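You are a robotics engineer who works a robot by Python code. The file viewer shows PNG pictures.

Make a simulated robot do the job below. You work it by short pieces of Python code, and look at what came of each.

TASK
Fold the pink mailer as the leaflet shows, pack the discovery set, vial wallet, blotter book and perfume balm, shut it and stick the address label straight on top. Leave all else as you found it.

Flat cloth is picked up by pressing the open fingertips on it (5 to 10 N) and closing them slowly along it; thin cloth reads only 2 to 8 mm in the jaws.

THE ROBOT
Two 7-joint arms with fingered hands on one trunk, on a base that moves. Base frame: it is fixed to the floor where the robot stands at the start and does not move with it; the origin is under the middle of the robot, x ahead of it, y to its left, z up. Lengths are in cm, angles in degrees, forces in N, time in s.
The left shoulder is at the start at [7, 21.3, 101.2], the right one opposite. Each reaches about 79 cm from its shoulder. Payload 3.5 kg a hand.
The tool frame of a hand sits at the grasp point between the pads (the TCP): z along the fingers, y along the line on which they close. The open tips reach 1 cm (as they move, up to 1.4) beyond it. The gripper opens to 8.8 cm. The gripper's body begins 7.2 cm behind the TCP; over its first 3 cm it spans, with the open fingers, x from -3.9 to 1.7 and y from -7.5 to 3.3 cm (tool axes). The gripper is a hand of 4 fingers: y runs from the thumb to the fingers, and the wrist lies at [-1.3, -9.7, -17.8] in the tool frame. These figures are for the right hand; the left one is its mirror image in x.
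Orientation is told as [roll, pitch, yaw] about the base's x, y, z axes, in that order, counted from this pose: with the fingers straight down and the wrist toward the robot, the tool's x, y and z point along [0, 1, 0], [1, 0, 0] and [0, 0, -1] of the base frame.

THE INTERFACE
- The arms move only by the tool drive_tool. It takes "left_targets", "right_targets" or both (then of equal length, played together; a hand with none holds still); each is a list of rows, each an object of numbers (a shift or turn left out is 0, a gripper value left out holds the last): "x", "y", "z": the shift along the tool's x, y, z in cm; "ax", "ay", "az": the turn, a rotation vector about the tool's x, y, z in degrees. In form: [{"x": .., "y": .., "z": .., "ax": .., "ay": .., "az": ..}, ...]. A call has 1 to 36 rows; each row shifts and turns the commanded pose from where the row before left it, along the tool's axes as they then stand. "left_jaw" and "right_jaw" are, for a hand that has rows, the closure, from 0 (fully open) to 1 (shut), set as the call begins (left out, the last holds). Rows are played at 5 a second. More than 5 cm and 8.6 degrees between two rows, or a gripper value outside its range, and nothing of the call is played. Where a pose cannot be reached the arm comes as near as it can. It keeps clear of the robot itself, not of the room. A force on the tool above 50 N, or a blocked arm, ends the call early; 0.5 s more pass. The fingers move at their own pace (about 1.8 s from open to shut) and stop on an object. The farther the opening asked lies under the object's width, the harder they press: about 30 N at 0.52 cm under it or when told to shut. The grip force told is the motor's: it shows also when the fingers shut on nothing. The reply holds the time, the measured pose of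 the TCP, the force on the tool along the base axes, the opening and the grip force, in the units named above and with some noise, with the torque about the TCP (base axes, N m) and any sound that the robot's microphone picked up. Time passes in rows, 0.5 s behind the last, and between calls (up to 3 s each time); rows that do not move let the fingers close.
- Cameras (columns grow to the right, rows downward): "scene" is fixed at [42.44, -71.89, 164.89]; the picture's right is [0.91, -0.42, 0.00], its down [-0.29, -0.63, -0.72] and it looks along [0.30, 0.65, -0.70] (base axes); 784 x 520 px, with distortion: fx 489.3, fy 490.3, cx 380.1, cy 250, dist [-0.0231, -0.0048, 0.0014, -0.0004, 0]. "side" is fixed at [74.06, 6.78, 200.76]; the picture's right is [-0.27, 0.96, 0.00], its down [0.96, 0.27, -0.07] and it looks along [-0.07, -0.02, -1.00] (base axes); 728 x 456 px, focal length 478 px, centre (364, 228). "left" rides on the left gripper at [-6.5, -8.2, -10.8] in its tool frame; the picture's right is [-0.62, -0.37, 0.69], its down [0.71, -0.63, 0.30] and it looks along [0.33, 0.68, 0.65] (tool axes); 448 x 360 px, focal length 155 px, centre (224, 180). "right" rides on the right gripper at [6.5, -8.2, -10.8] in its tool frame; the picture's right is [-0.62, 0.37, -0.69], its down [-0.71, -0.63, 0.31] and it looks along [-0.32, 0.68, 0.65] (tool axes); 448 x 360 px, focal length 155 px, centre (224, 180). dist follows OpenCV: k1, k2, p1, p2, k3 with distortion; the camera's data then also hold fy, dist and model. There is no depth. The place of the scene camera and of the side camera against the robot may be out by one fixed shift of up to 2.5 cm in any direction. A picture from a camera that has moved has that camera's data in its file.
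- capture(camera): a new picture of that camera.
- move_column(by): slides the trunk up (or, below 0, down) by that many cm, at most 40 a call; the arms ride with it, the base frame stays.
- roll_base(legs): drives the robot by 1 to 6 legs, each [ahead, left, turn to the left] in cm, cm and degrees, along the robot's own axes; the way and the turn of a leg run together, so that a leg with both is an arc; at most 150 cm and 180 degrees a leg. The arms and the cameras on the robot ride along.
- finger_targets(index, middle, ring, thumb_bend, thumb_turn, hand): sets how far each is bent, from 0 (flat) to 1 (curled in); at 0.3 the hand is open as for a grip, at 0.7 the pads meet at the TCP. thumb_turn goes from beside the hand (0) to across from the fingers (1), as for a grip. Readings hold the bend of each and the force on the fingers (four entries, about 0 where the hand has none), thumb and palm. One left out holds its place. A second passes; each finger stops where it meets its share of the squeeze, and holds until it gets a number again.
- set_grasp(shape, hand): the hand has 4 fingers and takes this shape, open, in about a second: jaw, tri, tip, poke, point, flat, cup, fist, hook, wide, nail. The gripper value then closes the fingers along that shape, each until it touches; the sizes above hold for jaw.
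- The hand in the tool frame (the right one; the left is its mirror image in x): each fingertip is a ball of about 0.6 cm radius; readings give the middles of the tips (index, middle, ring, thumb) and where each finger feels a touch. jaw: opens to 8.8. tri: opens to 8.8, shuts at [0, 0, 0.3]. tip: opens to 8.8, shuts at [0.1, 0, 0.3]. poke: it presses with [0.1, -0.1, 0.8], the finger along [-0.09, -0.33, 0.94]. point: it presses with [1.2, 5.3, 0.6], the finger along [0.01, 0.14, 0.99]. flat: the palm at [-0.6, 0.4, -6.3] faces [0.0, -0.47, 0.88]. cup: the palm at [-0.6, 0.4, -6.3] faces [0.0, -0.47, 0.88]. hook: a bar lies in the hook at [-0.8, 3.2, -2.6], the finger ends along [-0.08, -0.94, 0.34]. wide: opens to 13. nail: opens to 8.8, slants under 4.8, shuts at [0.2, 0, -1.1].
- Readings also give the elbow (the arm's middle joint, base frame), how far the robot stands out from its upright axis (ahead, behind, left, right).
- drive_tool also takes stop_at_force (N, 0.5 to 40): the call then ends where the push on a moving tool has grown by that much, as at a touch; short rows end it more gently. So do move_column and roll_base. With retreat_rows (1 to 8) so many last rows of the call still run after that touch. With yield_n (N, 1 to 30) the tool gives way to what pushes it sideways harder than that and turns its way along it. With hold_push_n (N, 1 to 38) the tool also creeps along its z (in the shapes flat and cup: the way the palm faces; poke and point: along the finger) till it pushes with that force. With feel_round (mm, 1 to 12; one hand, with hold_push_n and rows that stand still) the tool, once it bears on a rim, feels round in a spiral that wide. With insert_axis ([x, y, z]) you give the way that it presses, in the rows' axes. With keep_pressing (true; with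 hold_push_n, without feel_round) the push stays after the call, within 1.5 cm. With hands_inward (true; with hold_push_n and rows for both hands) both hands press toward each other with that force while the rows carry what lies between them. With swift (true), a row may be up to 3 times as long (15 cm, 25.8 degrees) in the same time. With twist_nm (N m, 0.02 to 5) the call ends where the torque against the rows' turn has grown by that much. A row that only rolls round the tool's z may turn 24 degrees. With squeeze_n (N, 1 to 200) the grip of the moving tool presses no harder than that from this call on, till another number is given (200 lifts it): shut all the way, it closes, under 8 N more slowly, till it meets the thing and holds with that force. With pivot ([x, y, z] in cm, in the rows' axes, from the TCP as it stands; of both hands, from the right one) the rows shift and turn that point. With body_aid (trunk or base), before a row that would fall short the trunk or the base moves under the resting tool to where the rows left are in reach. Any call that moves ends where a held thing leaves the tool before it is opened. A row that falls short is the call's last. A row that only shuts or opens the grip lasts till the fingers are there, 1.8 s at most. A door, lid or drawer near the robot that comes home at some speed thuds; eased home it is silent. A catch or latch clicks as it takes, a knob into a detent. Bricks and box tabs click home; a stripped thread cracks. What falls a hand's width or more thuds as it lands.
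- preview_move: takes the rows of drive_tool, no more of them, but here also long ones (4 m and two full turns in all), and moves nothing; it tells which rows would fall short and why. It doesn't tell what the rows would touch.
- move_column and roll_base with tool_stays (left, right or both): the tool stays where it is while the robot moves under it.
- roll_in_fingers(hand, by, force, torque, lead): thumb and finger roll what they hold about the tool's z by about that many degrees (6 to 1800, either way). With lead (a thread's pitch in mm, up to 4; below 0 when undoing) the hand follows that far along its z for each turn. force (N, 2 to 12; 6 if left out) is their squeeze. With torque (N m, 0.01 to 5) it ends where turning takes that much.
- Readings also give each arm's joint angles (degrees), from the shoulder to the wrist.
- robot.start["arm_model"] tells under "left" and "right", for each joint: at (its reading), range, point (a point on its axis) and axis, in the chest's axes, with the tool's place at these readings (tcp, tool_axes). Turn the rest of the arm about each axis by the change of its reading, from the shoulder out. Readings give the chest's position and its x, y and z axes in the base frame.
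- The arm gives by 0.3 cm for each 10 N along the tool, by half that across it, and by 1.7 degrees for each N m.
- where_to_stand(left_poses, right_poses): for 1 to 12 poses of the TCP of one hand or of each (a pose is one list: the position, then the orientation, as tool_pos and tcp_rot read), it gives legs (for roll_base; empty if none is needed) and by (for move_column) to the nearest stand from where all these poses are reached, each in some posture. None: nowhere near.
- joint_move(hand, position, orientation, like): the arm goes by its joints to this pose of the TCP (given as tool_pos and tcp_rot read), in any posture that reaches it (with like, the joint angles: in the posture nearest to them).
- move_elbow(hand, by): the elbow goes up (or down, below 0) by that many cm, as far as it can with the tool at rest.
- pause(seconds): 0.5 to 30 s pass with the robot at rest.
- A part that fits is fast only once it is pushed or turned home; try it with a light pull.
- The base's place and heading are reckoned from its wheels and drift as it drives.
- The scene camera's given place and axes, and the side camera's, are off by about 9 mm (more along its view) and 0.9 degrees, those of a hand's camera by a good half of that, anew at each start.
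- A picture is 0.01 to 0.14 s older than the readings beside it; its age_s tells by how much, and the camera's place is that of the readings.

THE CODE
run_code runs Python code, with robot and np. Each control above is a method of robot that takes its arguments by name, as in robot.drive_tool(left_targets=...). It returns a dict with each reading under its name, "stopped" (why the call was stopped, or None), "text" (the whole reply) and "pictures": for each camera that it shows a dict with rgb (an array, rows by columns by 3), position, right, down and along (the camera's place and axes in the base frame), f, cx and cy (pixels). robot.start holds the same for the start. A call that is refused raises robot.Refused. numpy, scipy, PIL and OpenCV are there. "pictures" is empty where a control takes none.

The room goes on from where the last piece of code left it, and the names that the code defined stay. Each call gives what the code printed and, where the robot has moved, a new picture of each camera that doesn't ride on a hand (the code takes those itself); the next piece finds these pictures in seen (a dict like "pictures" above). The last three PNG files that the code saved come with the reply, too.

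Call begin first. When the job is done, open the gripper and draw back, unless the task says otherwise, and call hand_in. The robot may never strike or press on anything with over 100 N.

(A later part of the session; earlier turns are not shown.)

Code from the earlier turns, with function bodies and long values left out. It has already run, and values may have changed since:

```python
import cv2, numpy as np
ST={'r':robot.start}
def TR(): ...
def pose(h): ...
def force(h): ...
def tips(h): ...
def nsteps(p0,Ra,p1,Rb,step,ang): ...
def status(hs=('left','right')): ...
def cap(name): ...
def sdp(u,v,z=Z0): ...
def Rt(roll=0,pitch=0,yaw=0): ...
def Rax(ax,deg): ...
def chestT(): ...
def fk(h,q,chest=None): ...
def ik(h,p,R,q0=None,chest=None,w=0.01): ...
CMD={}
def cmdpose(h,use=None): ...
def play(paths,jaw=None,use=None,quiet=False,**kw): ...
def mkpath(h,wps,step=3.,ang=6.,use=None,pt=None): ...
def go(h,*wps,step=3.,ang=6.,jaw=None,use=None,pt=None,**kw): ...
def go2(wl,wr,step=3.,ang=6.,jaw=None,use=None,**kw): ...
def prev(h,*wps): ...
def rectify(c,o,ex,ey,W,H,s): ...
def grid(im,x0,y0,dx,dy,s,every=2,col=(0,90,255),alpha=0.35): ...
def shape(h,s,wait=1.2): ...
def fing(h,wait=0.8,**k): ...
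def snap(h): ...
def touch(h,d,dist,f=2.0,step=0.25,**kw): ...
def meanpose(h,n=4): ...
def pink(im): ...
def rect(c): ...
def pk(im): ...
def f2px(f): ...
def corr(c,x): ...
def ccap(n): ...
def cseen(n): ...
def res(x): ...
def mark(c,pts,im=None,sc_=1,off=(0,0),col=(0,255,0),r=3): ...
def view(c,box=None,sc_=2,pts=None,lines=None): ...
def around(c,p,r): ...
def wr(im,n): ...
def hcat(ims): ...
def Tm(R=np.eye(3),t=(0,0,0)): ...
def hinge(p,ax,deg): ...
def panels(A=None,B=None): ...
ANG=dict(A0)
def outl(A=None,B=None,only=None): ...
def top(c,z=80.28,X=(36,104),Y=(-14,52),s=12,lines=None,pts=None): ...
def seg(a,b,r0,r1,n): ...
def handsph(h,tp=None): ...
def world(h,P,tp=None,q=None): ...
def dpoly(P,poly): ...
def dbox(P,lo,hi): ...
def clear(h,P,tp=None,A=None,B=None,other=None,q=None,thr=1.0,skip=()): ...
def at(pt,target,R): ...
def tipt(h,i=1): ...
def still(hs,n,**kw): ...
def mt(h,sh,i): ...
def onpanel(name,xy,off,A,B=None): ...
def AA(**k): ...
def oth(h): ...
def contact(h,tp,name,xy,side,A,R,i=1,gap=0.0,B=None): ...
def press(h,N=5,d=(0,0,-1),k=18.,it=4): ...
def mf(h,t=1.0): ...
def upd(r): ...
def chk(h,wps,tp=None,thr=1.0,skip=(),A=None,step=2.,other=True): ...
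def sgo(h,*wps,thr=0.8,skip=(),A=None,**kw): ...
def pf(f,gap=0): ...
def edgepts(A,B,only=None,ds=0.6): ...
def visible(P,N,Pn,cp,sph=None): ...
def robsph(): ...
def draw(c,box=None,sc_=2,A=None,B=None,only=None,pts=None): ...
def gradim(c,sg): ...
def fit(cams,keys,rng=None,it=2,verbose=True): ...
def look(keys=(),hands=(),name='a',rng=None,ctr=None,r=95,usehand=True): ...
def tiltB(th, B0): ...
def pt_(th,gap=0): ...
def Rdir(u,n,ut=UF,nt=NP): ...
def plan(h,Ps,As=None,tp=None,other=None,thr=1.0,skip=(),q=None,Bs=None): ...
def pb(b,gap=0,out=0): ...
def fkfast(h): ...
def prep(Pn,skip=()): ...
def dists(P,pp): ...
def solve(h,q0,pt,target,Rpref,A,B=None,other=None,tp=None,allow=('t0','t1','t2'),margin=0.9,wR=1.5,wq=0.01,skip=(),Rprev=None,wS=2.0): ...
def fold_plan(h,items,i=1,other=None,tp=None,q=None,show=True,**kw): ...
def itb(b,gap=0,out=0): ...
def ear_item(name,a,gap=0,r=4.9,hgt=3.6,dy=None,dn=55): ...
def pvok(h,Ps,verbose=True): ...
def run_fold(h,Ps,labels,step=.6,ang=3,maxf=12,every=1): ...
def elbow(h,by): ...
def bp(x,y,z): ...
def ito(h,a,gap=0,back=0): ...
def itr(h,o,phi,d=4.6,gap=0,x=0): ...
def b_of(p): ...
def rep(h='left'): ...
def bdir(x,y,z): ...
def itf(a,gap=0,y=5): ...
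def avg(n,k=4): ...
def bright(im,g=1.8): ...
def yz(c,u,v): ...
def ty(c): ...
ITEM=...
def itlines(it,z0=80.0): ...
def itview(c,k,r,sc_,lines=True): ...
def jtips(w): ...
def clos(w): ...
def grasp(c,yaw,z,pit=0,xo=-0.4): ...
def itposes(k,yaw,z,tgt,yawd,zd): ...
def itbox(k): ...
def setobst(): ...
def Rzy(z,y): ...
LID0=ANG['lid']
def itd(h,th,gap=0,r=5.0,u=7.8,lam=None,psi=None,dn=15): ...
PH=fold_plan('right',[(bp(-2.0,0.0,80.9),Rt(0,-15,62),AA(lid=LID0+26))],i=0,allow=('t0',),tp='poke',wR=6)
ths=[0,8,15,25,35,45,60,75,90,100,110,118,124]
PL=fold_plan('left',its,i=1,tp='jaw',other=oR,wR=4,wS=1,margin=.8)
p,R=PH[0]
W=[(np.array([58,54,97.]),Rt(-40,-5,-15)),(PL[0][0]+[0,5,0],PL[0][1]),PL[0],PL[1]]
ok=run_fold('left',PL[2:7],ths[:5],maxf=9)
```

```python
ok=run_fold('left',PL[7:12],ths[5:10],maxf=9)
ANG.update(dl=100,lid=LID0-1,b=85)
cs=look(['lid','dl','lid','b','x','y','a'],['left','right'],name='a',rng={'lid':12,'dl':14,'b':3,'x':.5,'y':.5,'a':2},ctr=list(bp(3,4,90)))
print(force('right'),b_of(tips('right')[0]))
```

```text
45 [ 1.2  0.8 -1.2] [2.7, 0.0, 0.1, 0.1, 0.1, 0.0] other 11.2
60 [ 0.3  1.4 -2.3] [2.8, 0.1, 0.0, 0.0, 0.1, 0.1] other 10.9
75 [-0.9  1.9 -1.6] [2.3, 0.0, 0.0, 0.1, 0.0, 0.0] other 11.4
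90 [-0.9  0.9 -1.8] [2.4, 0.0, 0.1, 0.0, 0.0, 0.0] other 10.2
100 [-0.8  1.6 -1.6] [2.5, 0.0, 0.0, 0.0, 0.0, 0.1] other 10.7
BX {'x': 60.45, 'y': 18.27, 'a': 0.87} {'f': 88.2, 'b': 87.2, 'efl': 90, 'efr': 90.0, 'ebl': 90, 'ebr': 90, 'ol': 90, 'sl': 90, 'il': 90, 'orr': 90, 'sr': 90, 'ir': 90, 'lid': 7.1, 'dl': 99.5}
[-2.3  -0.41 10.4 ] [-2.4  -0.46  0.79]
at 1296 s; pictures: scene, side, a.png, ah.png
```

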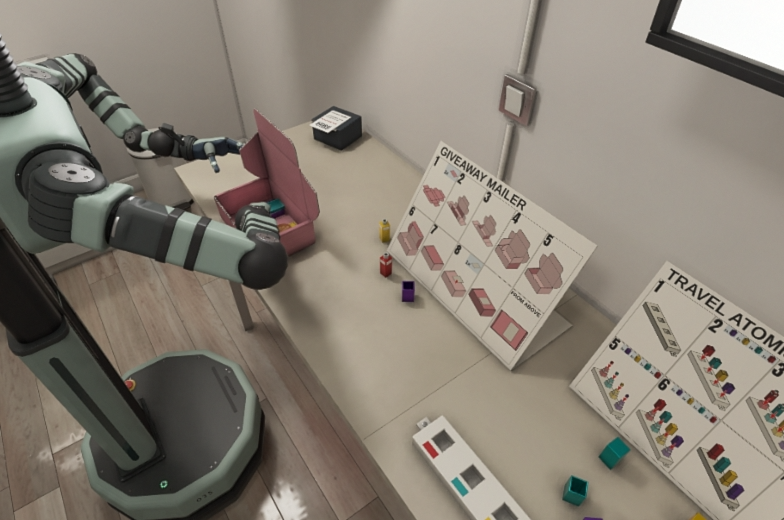

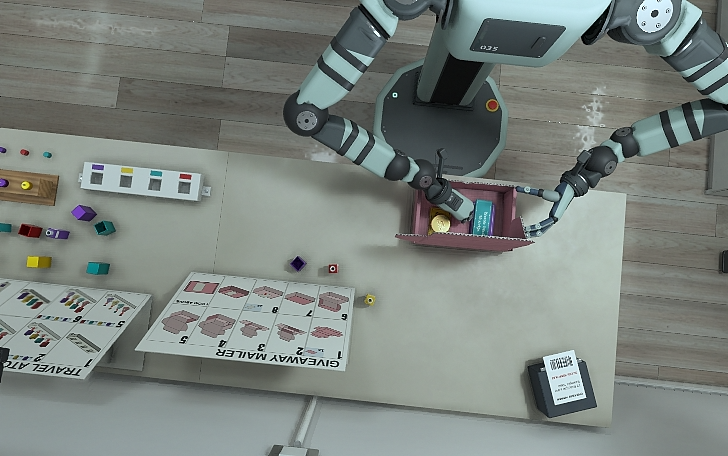

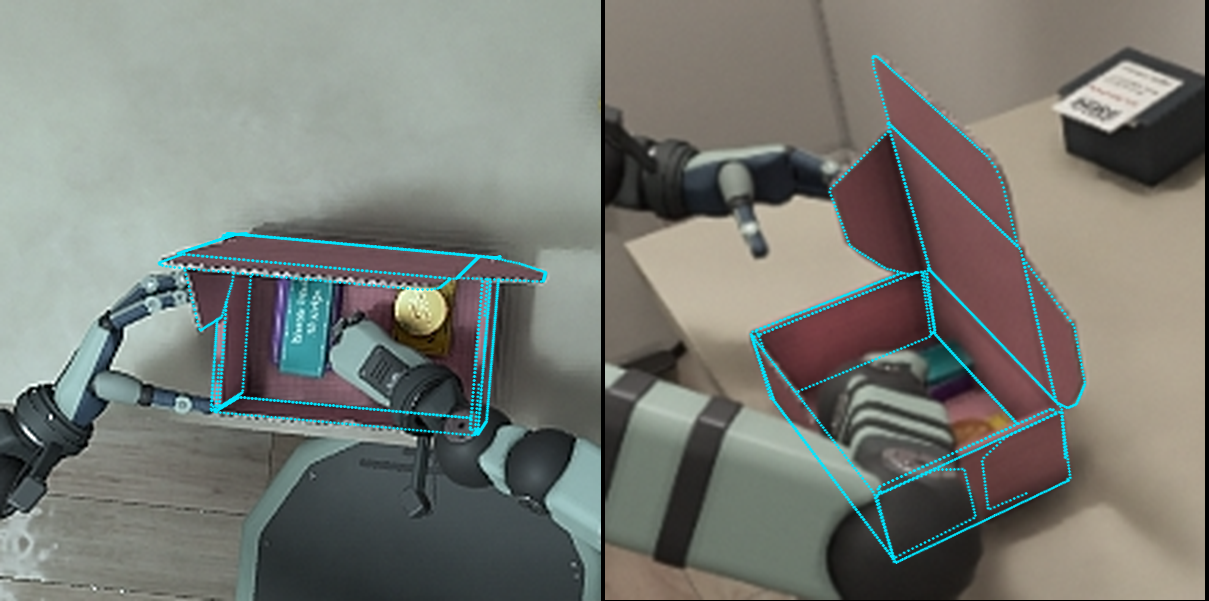

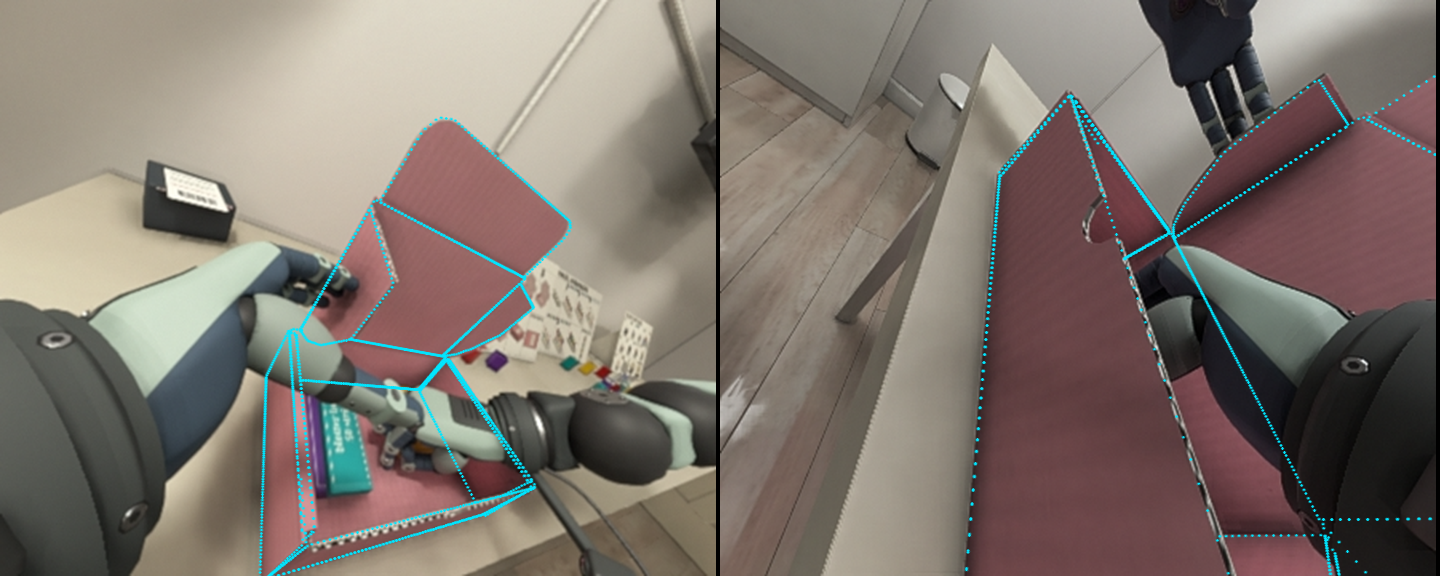

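```python
print(b_of(tips('left')[0]),b_of(tips('left')[1]))
LID0=5.0
its=[itd('left',t,r=4.3,lam=l) for t,l in[(102,2),(109,1),(116,0),(122,-1)]]
PL2=fold_plan('left',its,i=1,other=oth('left'),wR=4,wS=1,margin=.8)
ok=run_fold('left',PL2,[102,109,116,122],maxf=9)
ANG.update(dl=122,lid=4)
cs=look(['lid','dl','lid','b'],['left','right'],name='a',rng={'lid':8,'dl':10,'b':3},ctr=list(bp(3,4,90)))
p,R=cmdpose('left')
go('left',PL2[0],p+[-1.8,7,0],step=1,quiet=True)
upd(robot.pause(seconds=2))
ANG.update(dl=88,lid=5)
cs=look(['lid','dl','lid','b','x','y','a'],['left','right'],name='b',rng={'lid':8,'dl':12,'b':3,'x':.5,'y':.5,'a':2},ctr=list(bp(3,4,90)))
```

```text
[ 3.19 10.69 16.59] [ 4.   11.05 15.29]
0 [63.4 28.9 95. ] rpy [-80  -3   8] q [ 60  68  62 125 -40   3 -47] e0.0 dl[t0 -0.1 t1 0.0]
1 [63.6 28.3 95. ] rpy [-78  -3   9] q [ 59  67  62 127 -41   8 -50] e0.0 dl[t0 -0.1 t1 0.0]
2 [63.8 27.8 95.1] rpy [-77  -4  12] q [ 59  65  63 128 -43  13 -53] e0.0 dl[t0 -0.1 t1 0.0]
3 [64.1 27.4 95.2] rpy [-75  -4  14] q [ 58  63  63 130 -44  18 -55] e0.0 dl[t0 -0.0 t1 0.0]
102 [ 0.6 -0.1 -0.6] [1.6, 0.1, 0.0, 0.1, 0.0, 0.0] other 10.4
109 [ 0.3 -0.2 -0.8] [1.8, 0.1, 0.1, 0.0, 0.1, 0.0] other 11.4
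116 [ 0.1 -0.3 -0.2] [1.6, 0.0, 0.0, 0.0, 0.0, 0.1] other 11.7
122 [-0.  -0.5 -0.2] [1.6, 0.1, 0.0, 0.0, 0.0, 0.0] other 10.4
BX {'x': 60.45, 'y': 18.27, 'a': 0.87} {'f': 88.2, 'b': 87.2, 'efl': 90, 'efr': 90.0, 'ebl': 90, 'ebr': 90, 'ol': 90, 'sl': 90, 'il': 90, 'orr': 90, 'sr': 90, 'ir': 90, 'lid': 5.1, 'dl': 124.7}
BX {'x': 60.38, 'y': 18.22, 'a': 0.47} {'f': 88.2, 'b': 87.1, 'efl': 90, 'efr': 90.0, 'ebl': 90, 'ebr': 90, 'ol': 90, 'sl': 90, 'il': 90, 'orr': 90, 'sr': 90, 'ir': 90, 'lid': 5.5, 'dl': 92.8}
at 1310 s; pictures: scene, side, ah.png, b.png, bh.png
```

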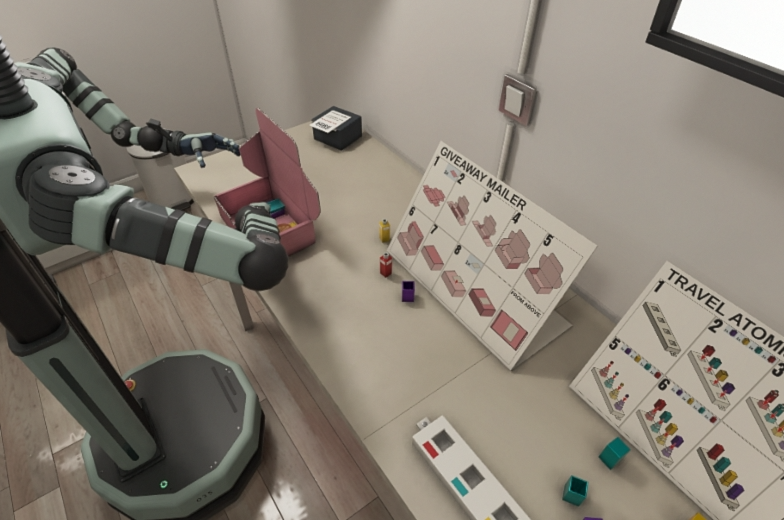

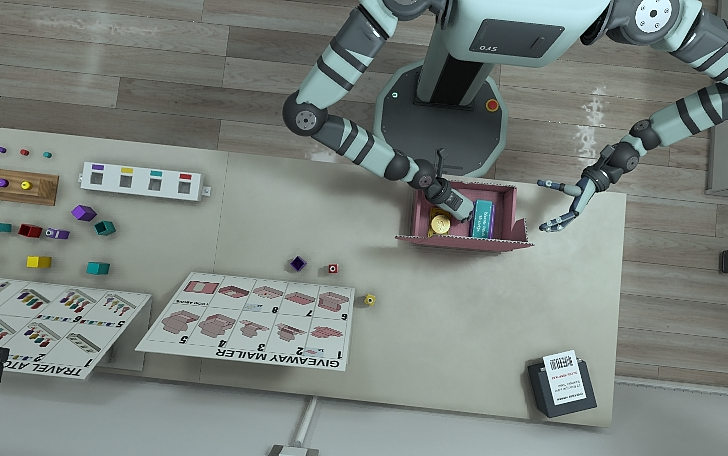

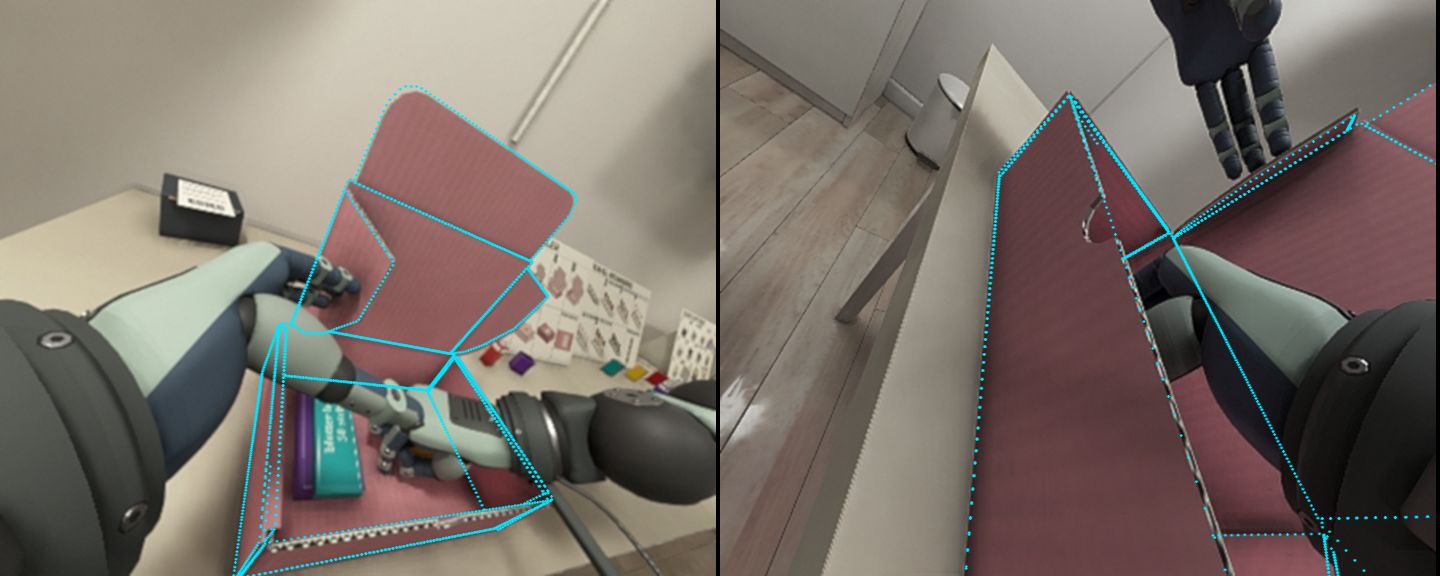

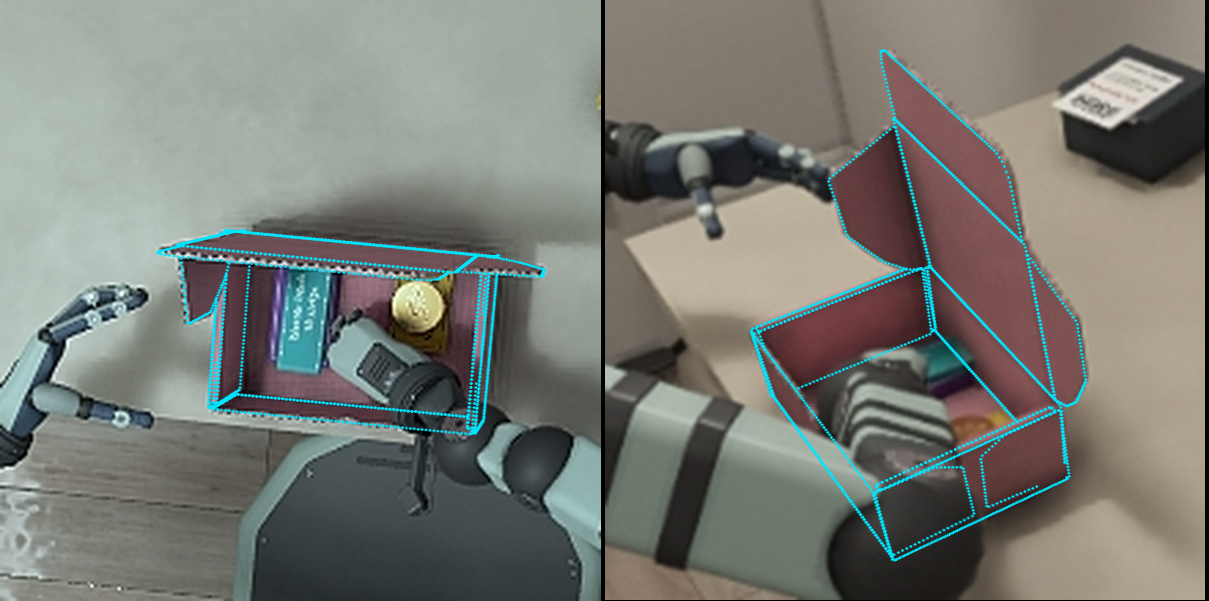

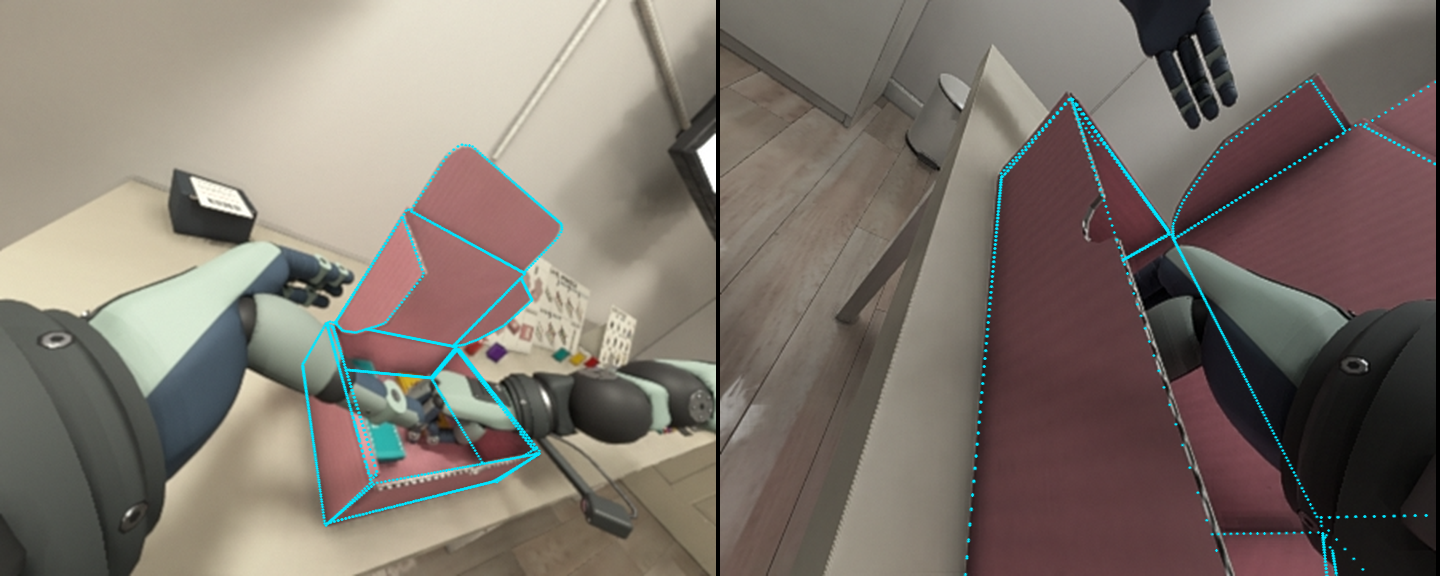

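```python
LID0=ANG['lid']
p,R=cmdpose('right',True)
go('right',p+[0,0,1.5],use=True,quiet=True,step=.5)
sgo('right',p+[-0.5,-0.5,11],(np.array([57,0,96.]),R),(np.array([60,-12,96.]),Rt(25,-8,35)),thr=.4,step=2.2,quiet=True)
shape('right','jaw',0.5);still(['right'],2,jaw={'right':0.0},quiet=True)
for k in ITEM: pass
PH=fold_plan('left',[(bp(-1.6,-0.2,80.9),Rt(0,-15,-55),AA(lid=LID0+24))],i=0,allow=('t0',),tp='poke',wR=6,q=np.array([60,41,81,110,12,20,-113.]))
qh=ik('left',*PH[0],q0=np.array([60,41,81,110,12,20,-113.]))[0];oL=world('left',PH[0],'poke',qh)
ths=[0,8,15,25,35,45,60,75,90,100]
its=[itd('right',0,gap=1.8,r=9),itd('right',0,gap=1.8)]+[itd('right',t,lam=np.interp(t,[0,15,35,45,60,75,90,105],[0,12,19,16,10,6,3,1])) for t in ths]
PR=fold_plan('right',its,i=1,tp='jaw',other=oL,wR=4,wS=1,margin=.8)
status()
```

```text
0 [58.8 18.  80.9] rpy [  3 -15 -53] q [  57   40   81  114    6   35 -114] e0.0 base[t0 0.0] table[t0 0.3]
0 [70.8 -1.4 95.4] rpy [75 -2 -7] q [ 60  75  80 109 -20 -11 -33] e0.0 
1 [70.7  2.6 95.4] rpy [75 -2 -7] q [ 60  71  80 113 -20  -4 -35] e0.0 
2 [68.9  2.6 95.3] rpy [77  2  5] q [ 64  72  80 106 -11 -22 -30] e0.1 dr[t2 -0.2 t0 -0.2 t1 -0.1]
3 [67.4  2.5 95.2] rpy [74 -3  1] q [ 60  75  78 113 -18 -14 -38] e0.0 dr[t2 -0.1 t0 -0.1 t1 -0.0]
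4 [66.   2.5 94.9] rpy [73 -5 -2] q [ 58  76  77 117 -22 -10 -43] e0.0 dr[t2 -0.1 t1 0.0 t0 0.1]
5 [64.7  2.7 94.5] rpy [74 -4 -4] q [ 56  77  76 120 -24  -7 -43] e0.0 dr[t2 -0.1 t1 0.0 t0 0.2]
6 [63.6  3.  93.9] rpy [74 -2 -4] q [ 55  78  75 122 -25  -7 -44] e0.0 dr[t2 -0.0 t1 0.0 t0 0.2]
7 [63.2  3.5 93.9] rpy [75 -1 -5] q [ 54  77  75 123 -26  -5 -44] e0.0 dr[t1 0.0 t0 0.1 t2 0.1]
8 [63.   4.4 94.2] rpy [76 -1 -6] q [ 54  76  75 125 -27  -3 -44] e0.0 dr[t0 -0.0 t1 0.0 t2 0.3]
9 [62.8  5.5 94.5] rpy [78  0 -6] q [ 52  75  74 125 -30  -1 -44] e0.0 dr[t0 -0.1 t1 0.0]
10 [62.8  6.8 94.8] rpy [80 -1 -7] q [ 51  72  74 126 -33   1 -46] e0.0 dr[t0 -0.1 t1 0.0]
11 [62.9  7.7 94.9] rpy [80 -2 -8] q [ 49  70  74 126 -36   3 -49] e0.0 dr[t0 -0.1 t1 0.0]
left p [57.4  33.28 95.74] rpy [-79.5  -2.9   7.8] F [-1.2  0.5 -0.4] open 8.07 g 0.1 ff [0.1, 0.0, 0.0, 0.0, 0.1, 0.0] q [ 62  78  60 125 -38  -6 -44]
right p [ 59.91 -12.04  95.65] rpy [25.3 -7.8 35. ] F [ 0.5 -0.9  0.6] open 8.79 g 0.1 ff [0.0, 0.0, 0.0, 0.0, 0.0, 0.0] q [ 91  86  79 106  39 -29 -89]
at 1321 s; pictures: scene, side
```

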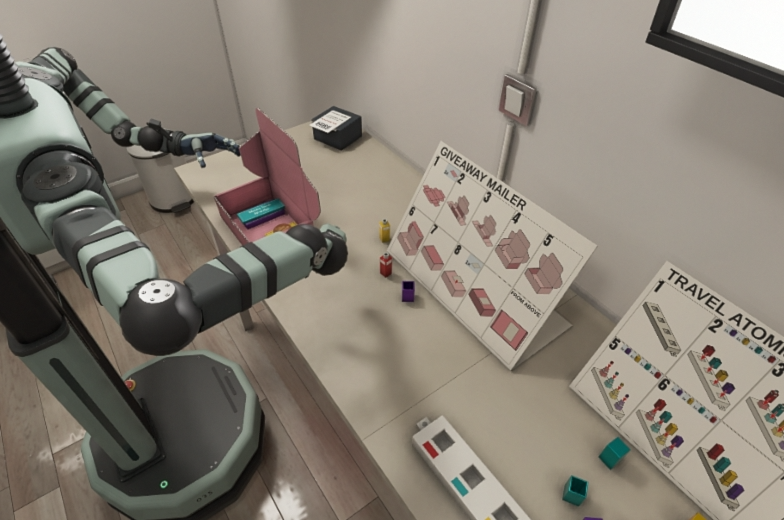

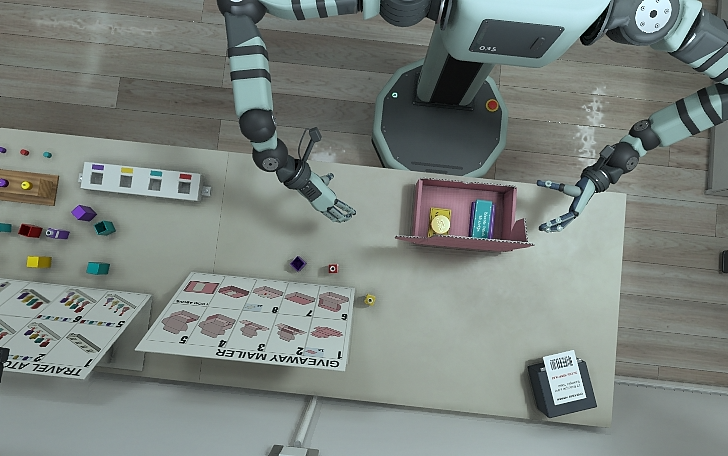

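```python
p,R=PH[0]
sgo('left',pose('left')[0]+[-1,3,-2],quiet=True)
shape('left','poke',2.0)
W=[(np.array([55.5,32,92.]),Rt(-35,-12,-35)),(np.array([56,24,91.]),R),(p+[-1,0,10],R),(p+[0,0,4],R),(p+[0,0,0.8],R)]
ok=pvok('left',W);print(ok)
if ok:
    sgo('left',*W,thr=0.5,skip=('base','table'),step=2.0,ang=5)
    touch('left',[0,0,-1],1.6,f=3,step=.2);CMD['left']=pose('left');press('left',13)
    print(b_of(tips('left')[0]))
    W=[(PR[0][0]+[-3,-6,0],Rt(55,-4,5)),(PR[0][0]+[0,-2,0],PR[0][1]),PR[0],PR[1]]
    ok=pvok('right',W+PR[2:]);print(ok)
    if ok:
        sgo('right',*W[:3],step=2.5,quiet=True);sgo('right',W[3],step=1.2,thr=.3)
cs=look(['x','y','a','lid'],['left','right'],name='a',rng={'x':.5,'y':.5,'a':1.5,'lid':4},ctr=list(bp(3,-4,90)))
```

```text
True
left p [58.83 18.49 81.93] rpy [  2.9 -14.6 -53. ] F [0.1 0.1 1. ] open 0.01 g 0.1 ff [0.1, 0.0, 0.0, 0.0, 0.1, 0.0] q [  70   38   65  116    0   36 -106]
STOPPED: stopped in row 6 (left hand): the force on the tool changed by as much as was asked; the commanded pose now li
left press 11.2
[-1.54 -0.3   0.67]
True
right p [65.6   3.32 96.23] rpy [74.8 -2.  -6.9] F [ 0.4 -0.3  0.5] open 8.79 g 0.0 ff [0.0, 0.1, 0.0, 0.0, 0.0, 0.1] q [ 70  70  68 113 -24  -3 -34]
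BX {'x': 60.46, 'y': 18.07, 'a': 1.02} {'f': 88.2, 'b': 87.1, 'efl': 90, 'efr': 90.0, 'ebl': 90, 'ebr': 90, 'ol': 90, 'sl': 90, 'il': 90, 'orr': 90, 'sr': 90, 'ir': 90, 'lid': 5.5, 'dl': 92.8}
at 1343 s; pictures: scene, side, a.png, ah.png
```

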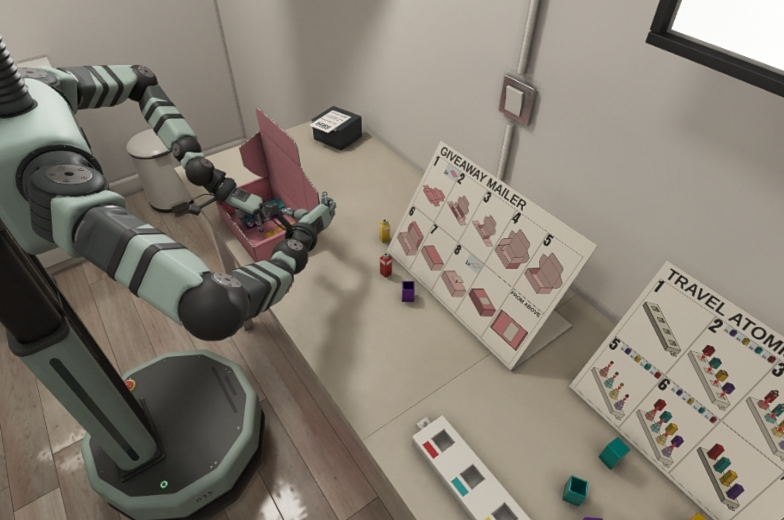

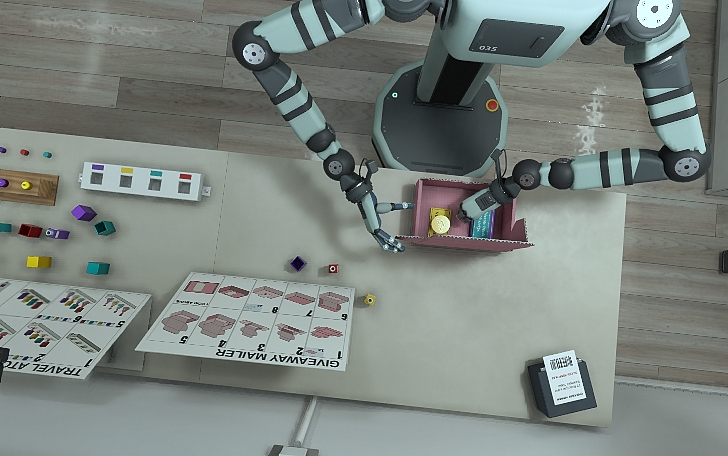

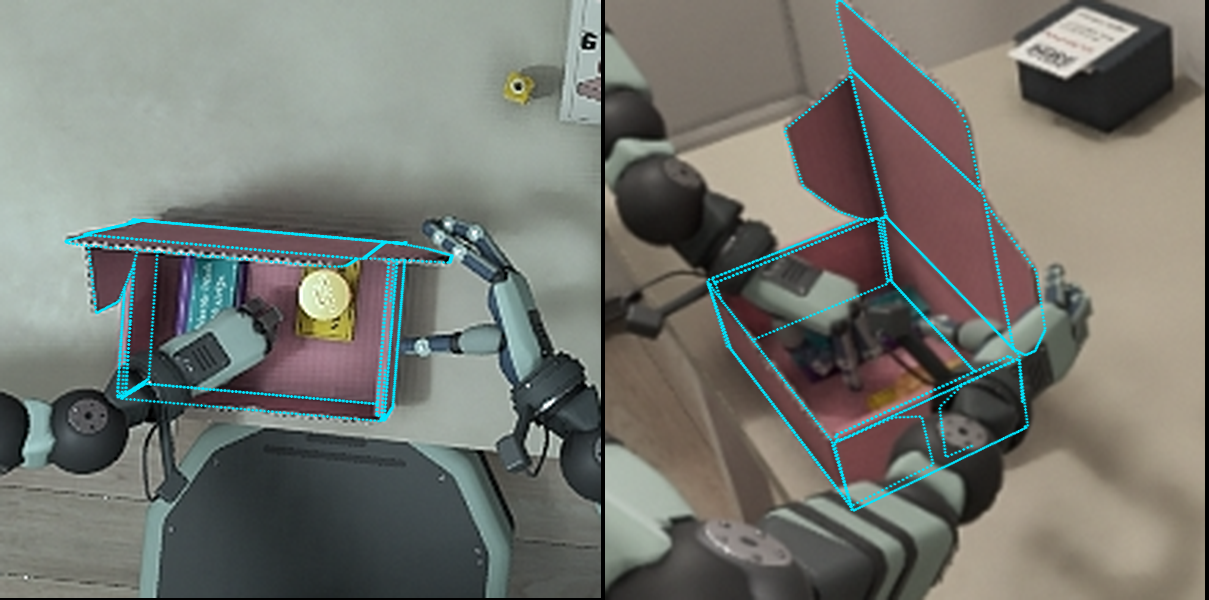

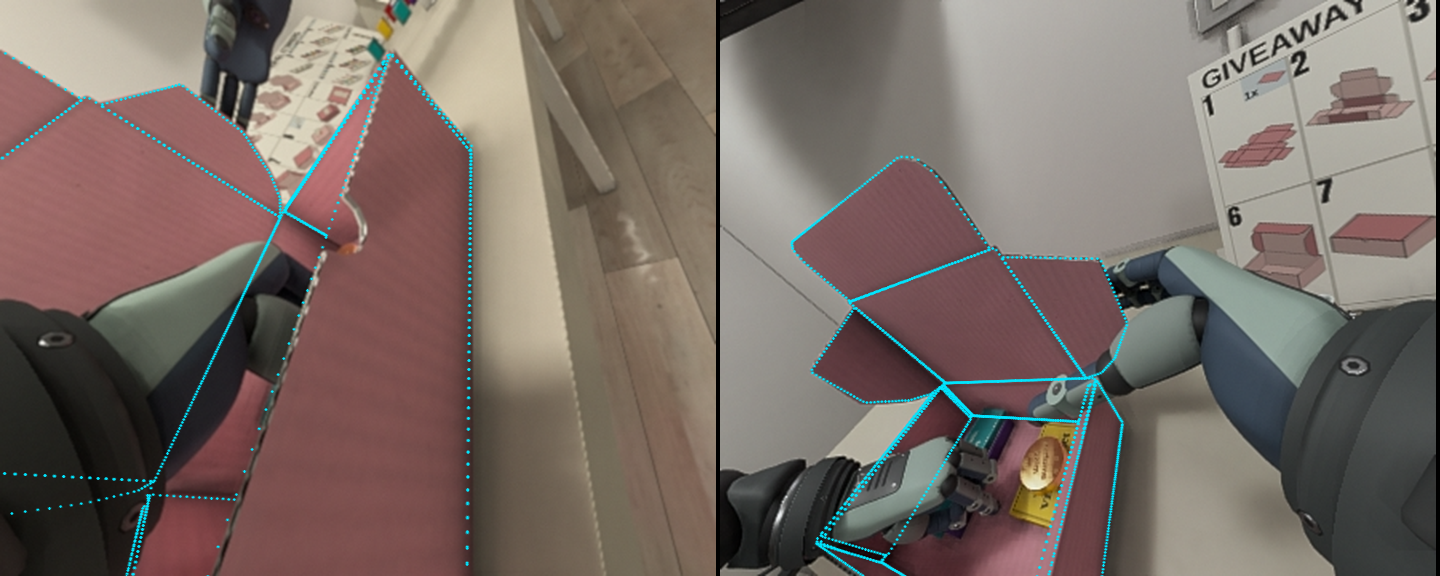

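```python
press('left',13)
ok=run_fold('right',PR[2:],ths,maxf=9)
ANG.update(dr=100,lid=LID0+3)
cs=look(['lid','dr','lid','b','x','y','a','dl'],['left','right'],name='a',rng={'lid':12,'dr':14,'dl':6,'b':3,'x':.5,'y':.5,'a':2},ctr=list(bp(3,-4,90)))
print(force('left'),b_of(tips('left')[0]),b_of(tips('right')[0]),b_of(tips('right')[1]))
```

```text
left press 10.7
0 [ 0.1 -0.3  0.4] [0.0, 0.0, 0.0, 0.1, 0.0, 0.0] other 11.8
8 [0.3 0.  0.3] [0.6, 0.0, 0.0, 0.0, 0.0, 0.0] other 12.5
15 [ 1.5 -1.   1. ] [1.6, 0.1, 0.0, 0.0, 0.1, 0.0] other 11.5
25 [ 1.9 -0.9  0.7] [0.9, 0.9, 0.6, 0.0, 0.0, 0.1] other 10.7
35 [ 3.4 -1.1  0.4] [3.8, 0.1, 0.1, 0.0, 0.0, 0.0] other 10.8
45 [ 3.2 -2.5 -0.8] [3.8, 0.1, 0.0, 0.0, 0.0, 0.1] other 10.5
60 [ 1.6 -1.4 -1.3] [2.3, 0.0, 0.0, 0.0, 0.1, 0.1] other 10.8
75 [ 0.9 -1.9 -0.8] [2.2, 0.0, 0.0, 0.0, 0.0, 0.0] other 12.5
90 [ 0.6 -2.6 -0.5] [2.5, 0.0, 0.1, 0.0, 0.0, 0.0] other 11.9
100 [-0.2 -2.2  0.1] [2.3, 0.1, 0.0, 0.0, 0.1, 0.0] other 11.6
BX {'x': 60.33, 'y': 18.0, 'a': -0.05} {'f': 88.2, 'b': 87.1, 'efl': 90, 'efr': 90.0, 'ebl': 90, 'ebr': 90, 'ol': 90, 'sl': 90, 'il': 90, 'orr': 90, 'sr': 90, 'ir': 90, 'lid': 13.3, 'dl': 91.4, 'dr': 109.3}
[-2.11  1.89 11.2 ] [-1.29 -0.2   0.62] [ 1.83 -9.79 16.05] [  2.68 -10.22  14.66]
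at 1360 s; pictures: scene, side, a.png, ah.png
```

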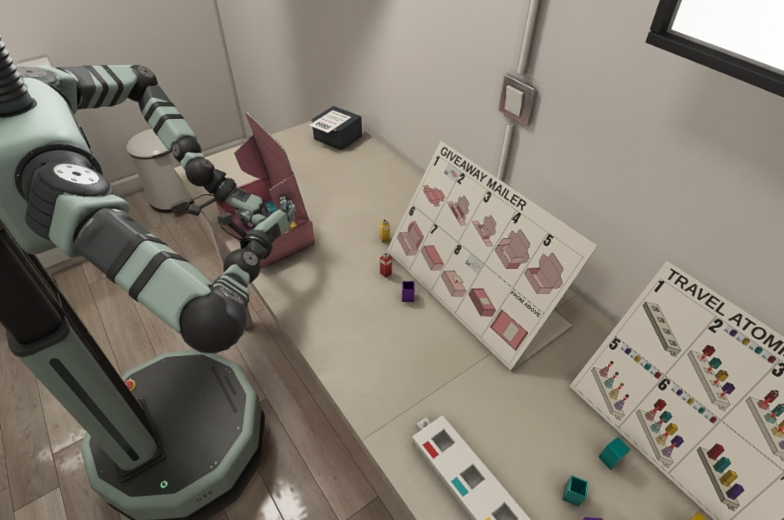

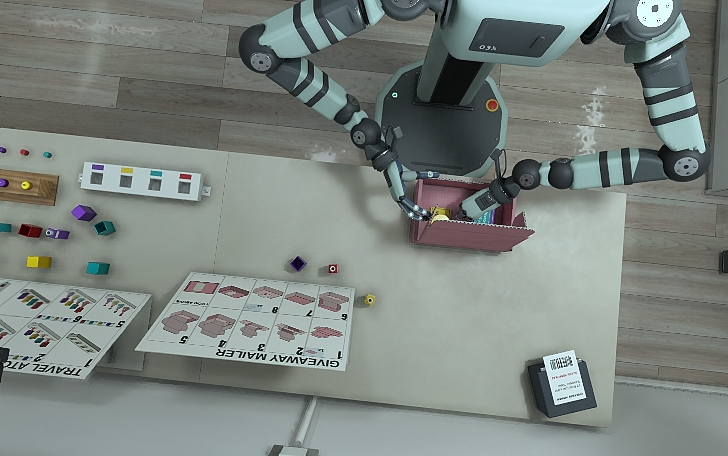

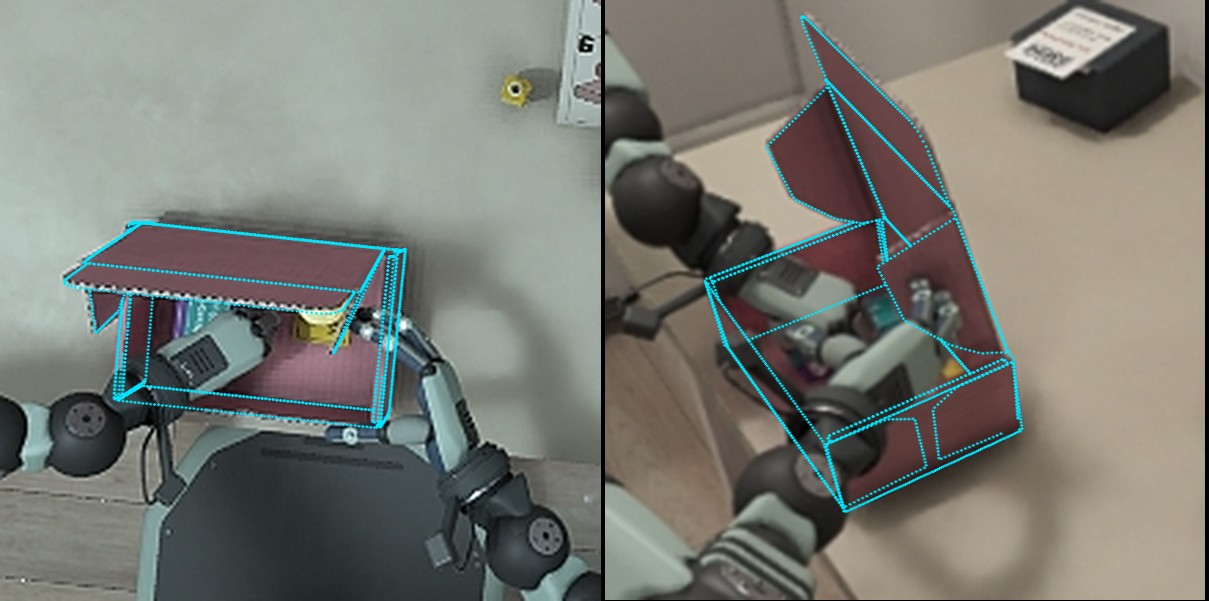

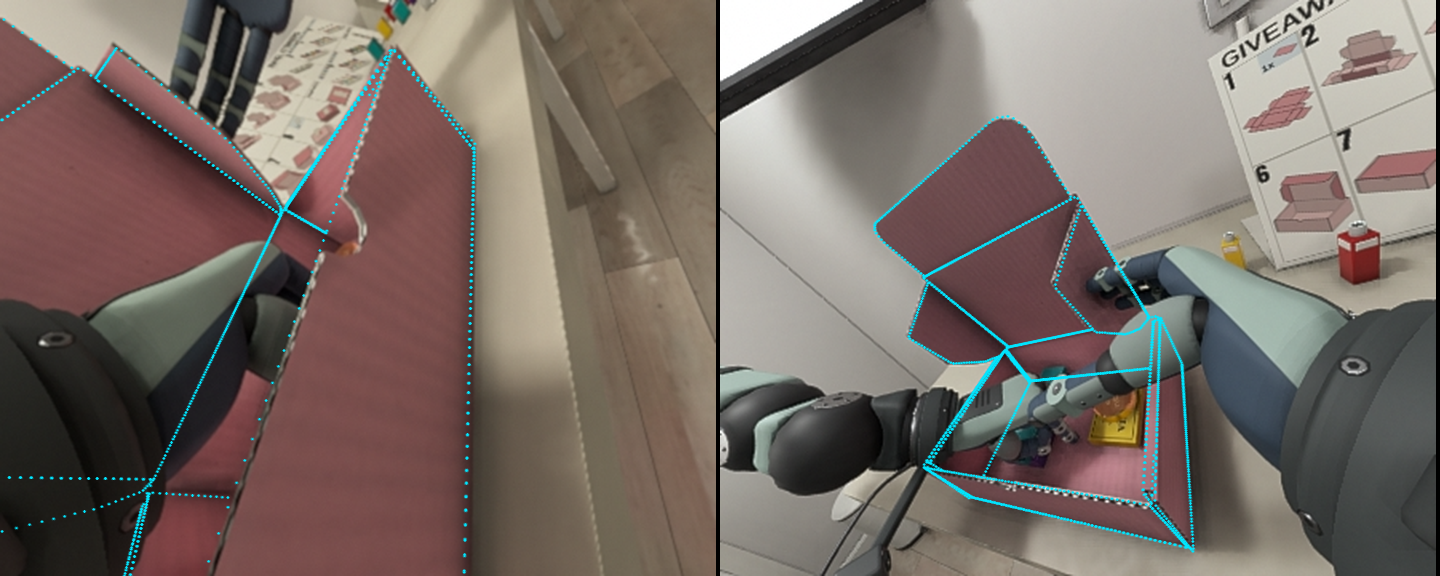

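```python
p,R=cmdpose('right')
go('right',p+[0.5,0.85,0.1],step=.3,quiet=True,use=True);upd(robot.pause(seconds=1))
ANG.update(dr=120)
cs=look(['lid','dr','lid','b'],['left','right'],name='a',rng={'lid':8,'dr':10,'b':3},ctr=list(bp(3,-4,90)))
P_over=cmdpose('right')
go('right',p,p+[-1.0,-5.5,0],step=1,quiet=True)
upd(robot.pause(seconds=2))
ANG.update(dr=88)
cs=look(['lid','dr','lid','b','x','y','a','dl'],['left','right'],name='b',rng={'lid':8,'dr':12,'dl':6,'b':3,'x':.5,'y':.5,'a':2},ctr=list(bp(3,-4,90)))
```

```text
BX {'x': 60.33, 'y': 18.0, 'a': -0.05} {'f': 88.2, 'b': 87.1, 'efl': 90, 'efr': 90.0, 'ebl': 90, 'ebr': 90, 'ol': 90, 'sl': 90, 'il': 90, 'orr': 90, 'sr': 90, 'ir': 90, 'lid': 9.1, 'dl': 91.4, 'dr': 120.7}
BX {'x': 60.26, 'y': 18.07, 'a': 0.02} {'f': 88.2, 'b': 86.8, 'efl': 90, 'efr': 90.0, 'ebl': 90, 'ebr': 90, 'ol': 90, 'sl': 90, 'il': 90, 'orr': 90, 'sr': 90, 'ir': 90, 'lid': 9.9, 'dl': 92.4, 'dr': 81.6}
at 1366 s; pictures: scene, side, ah.png, b.png, bh.png
```

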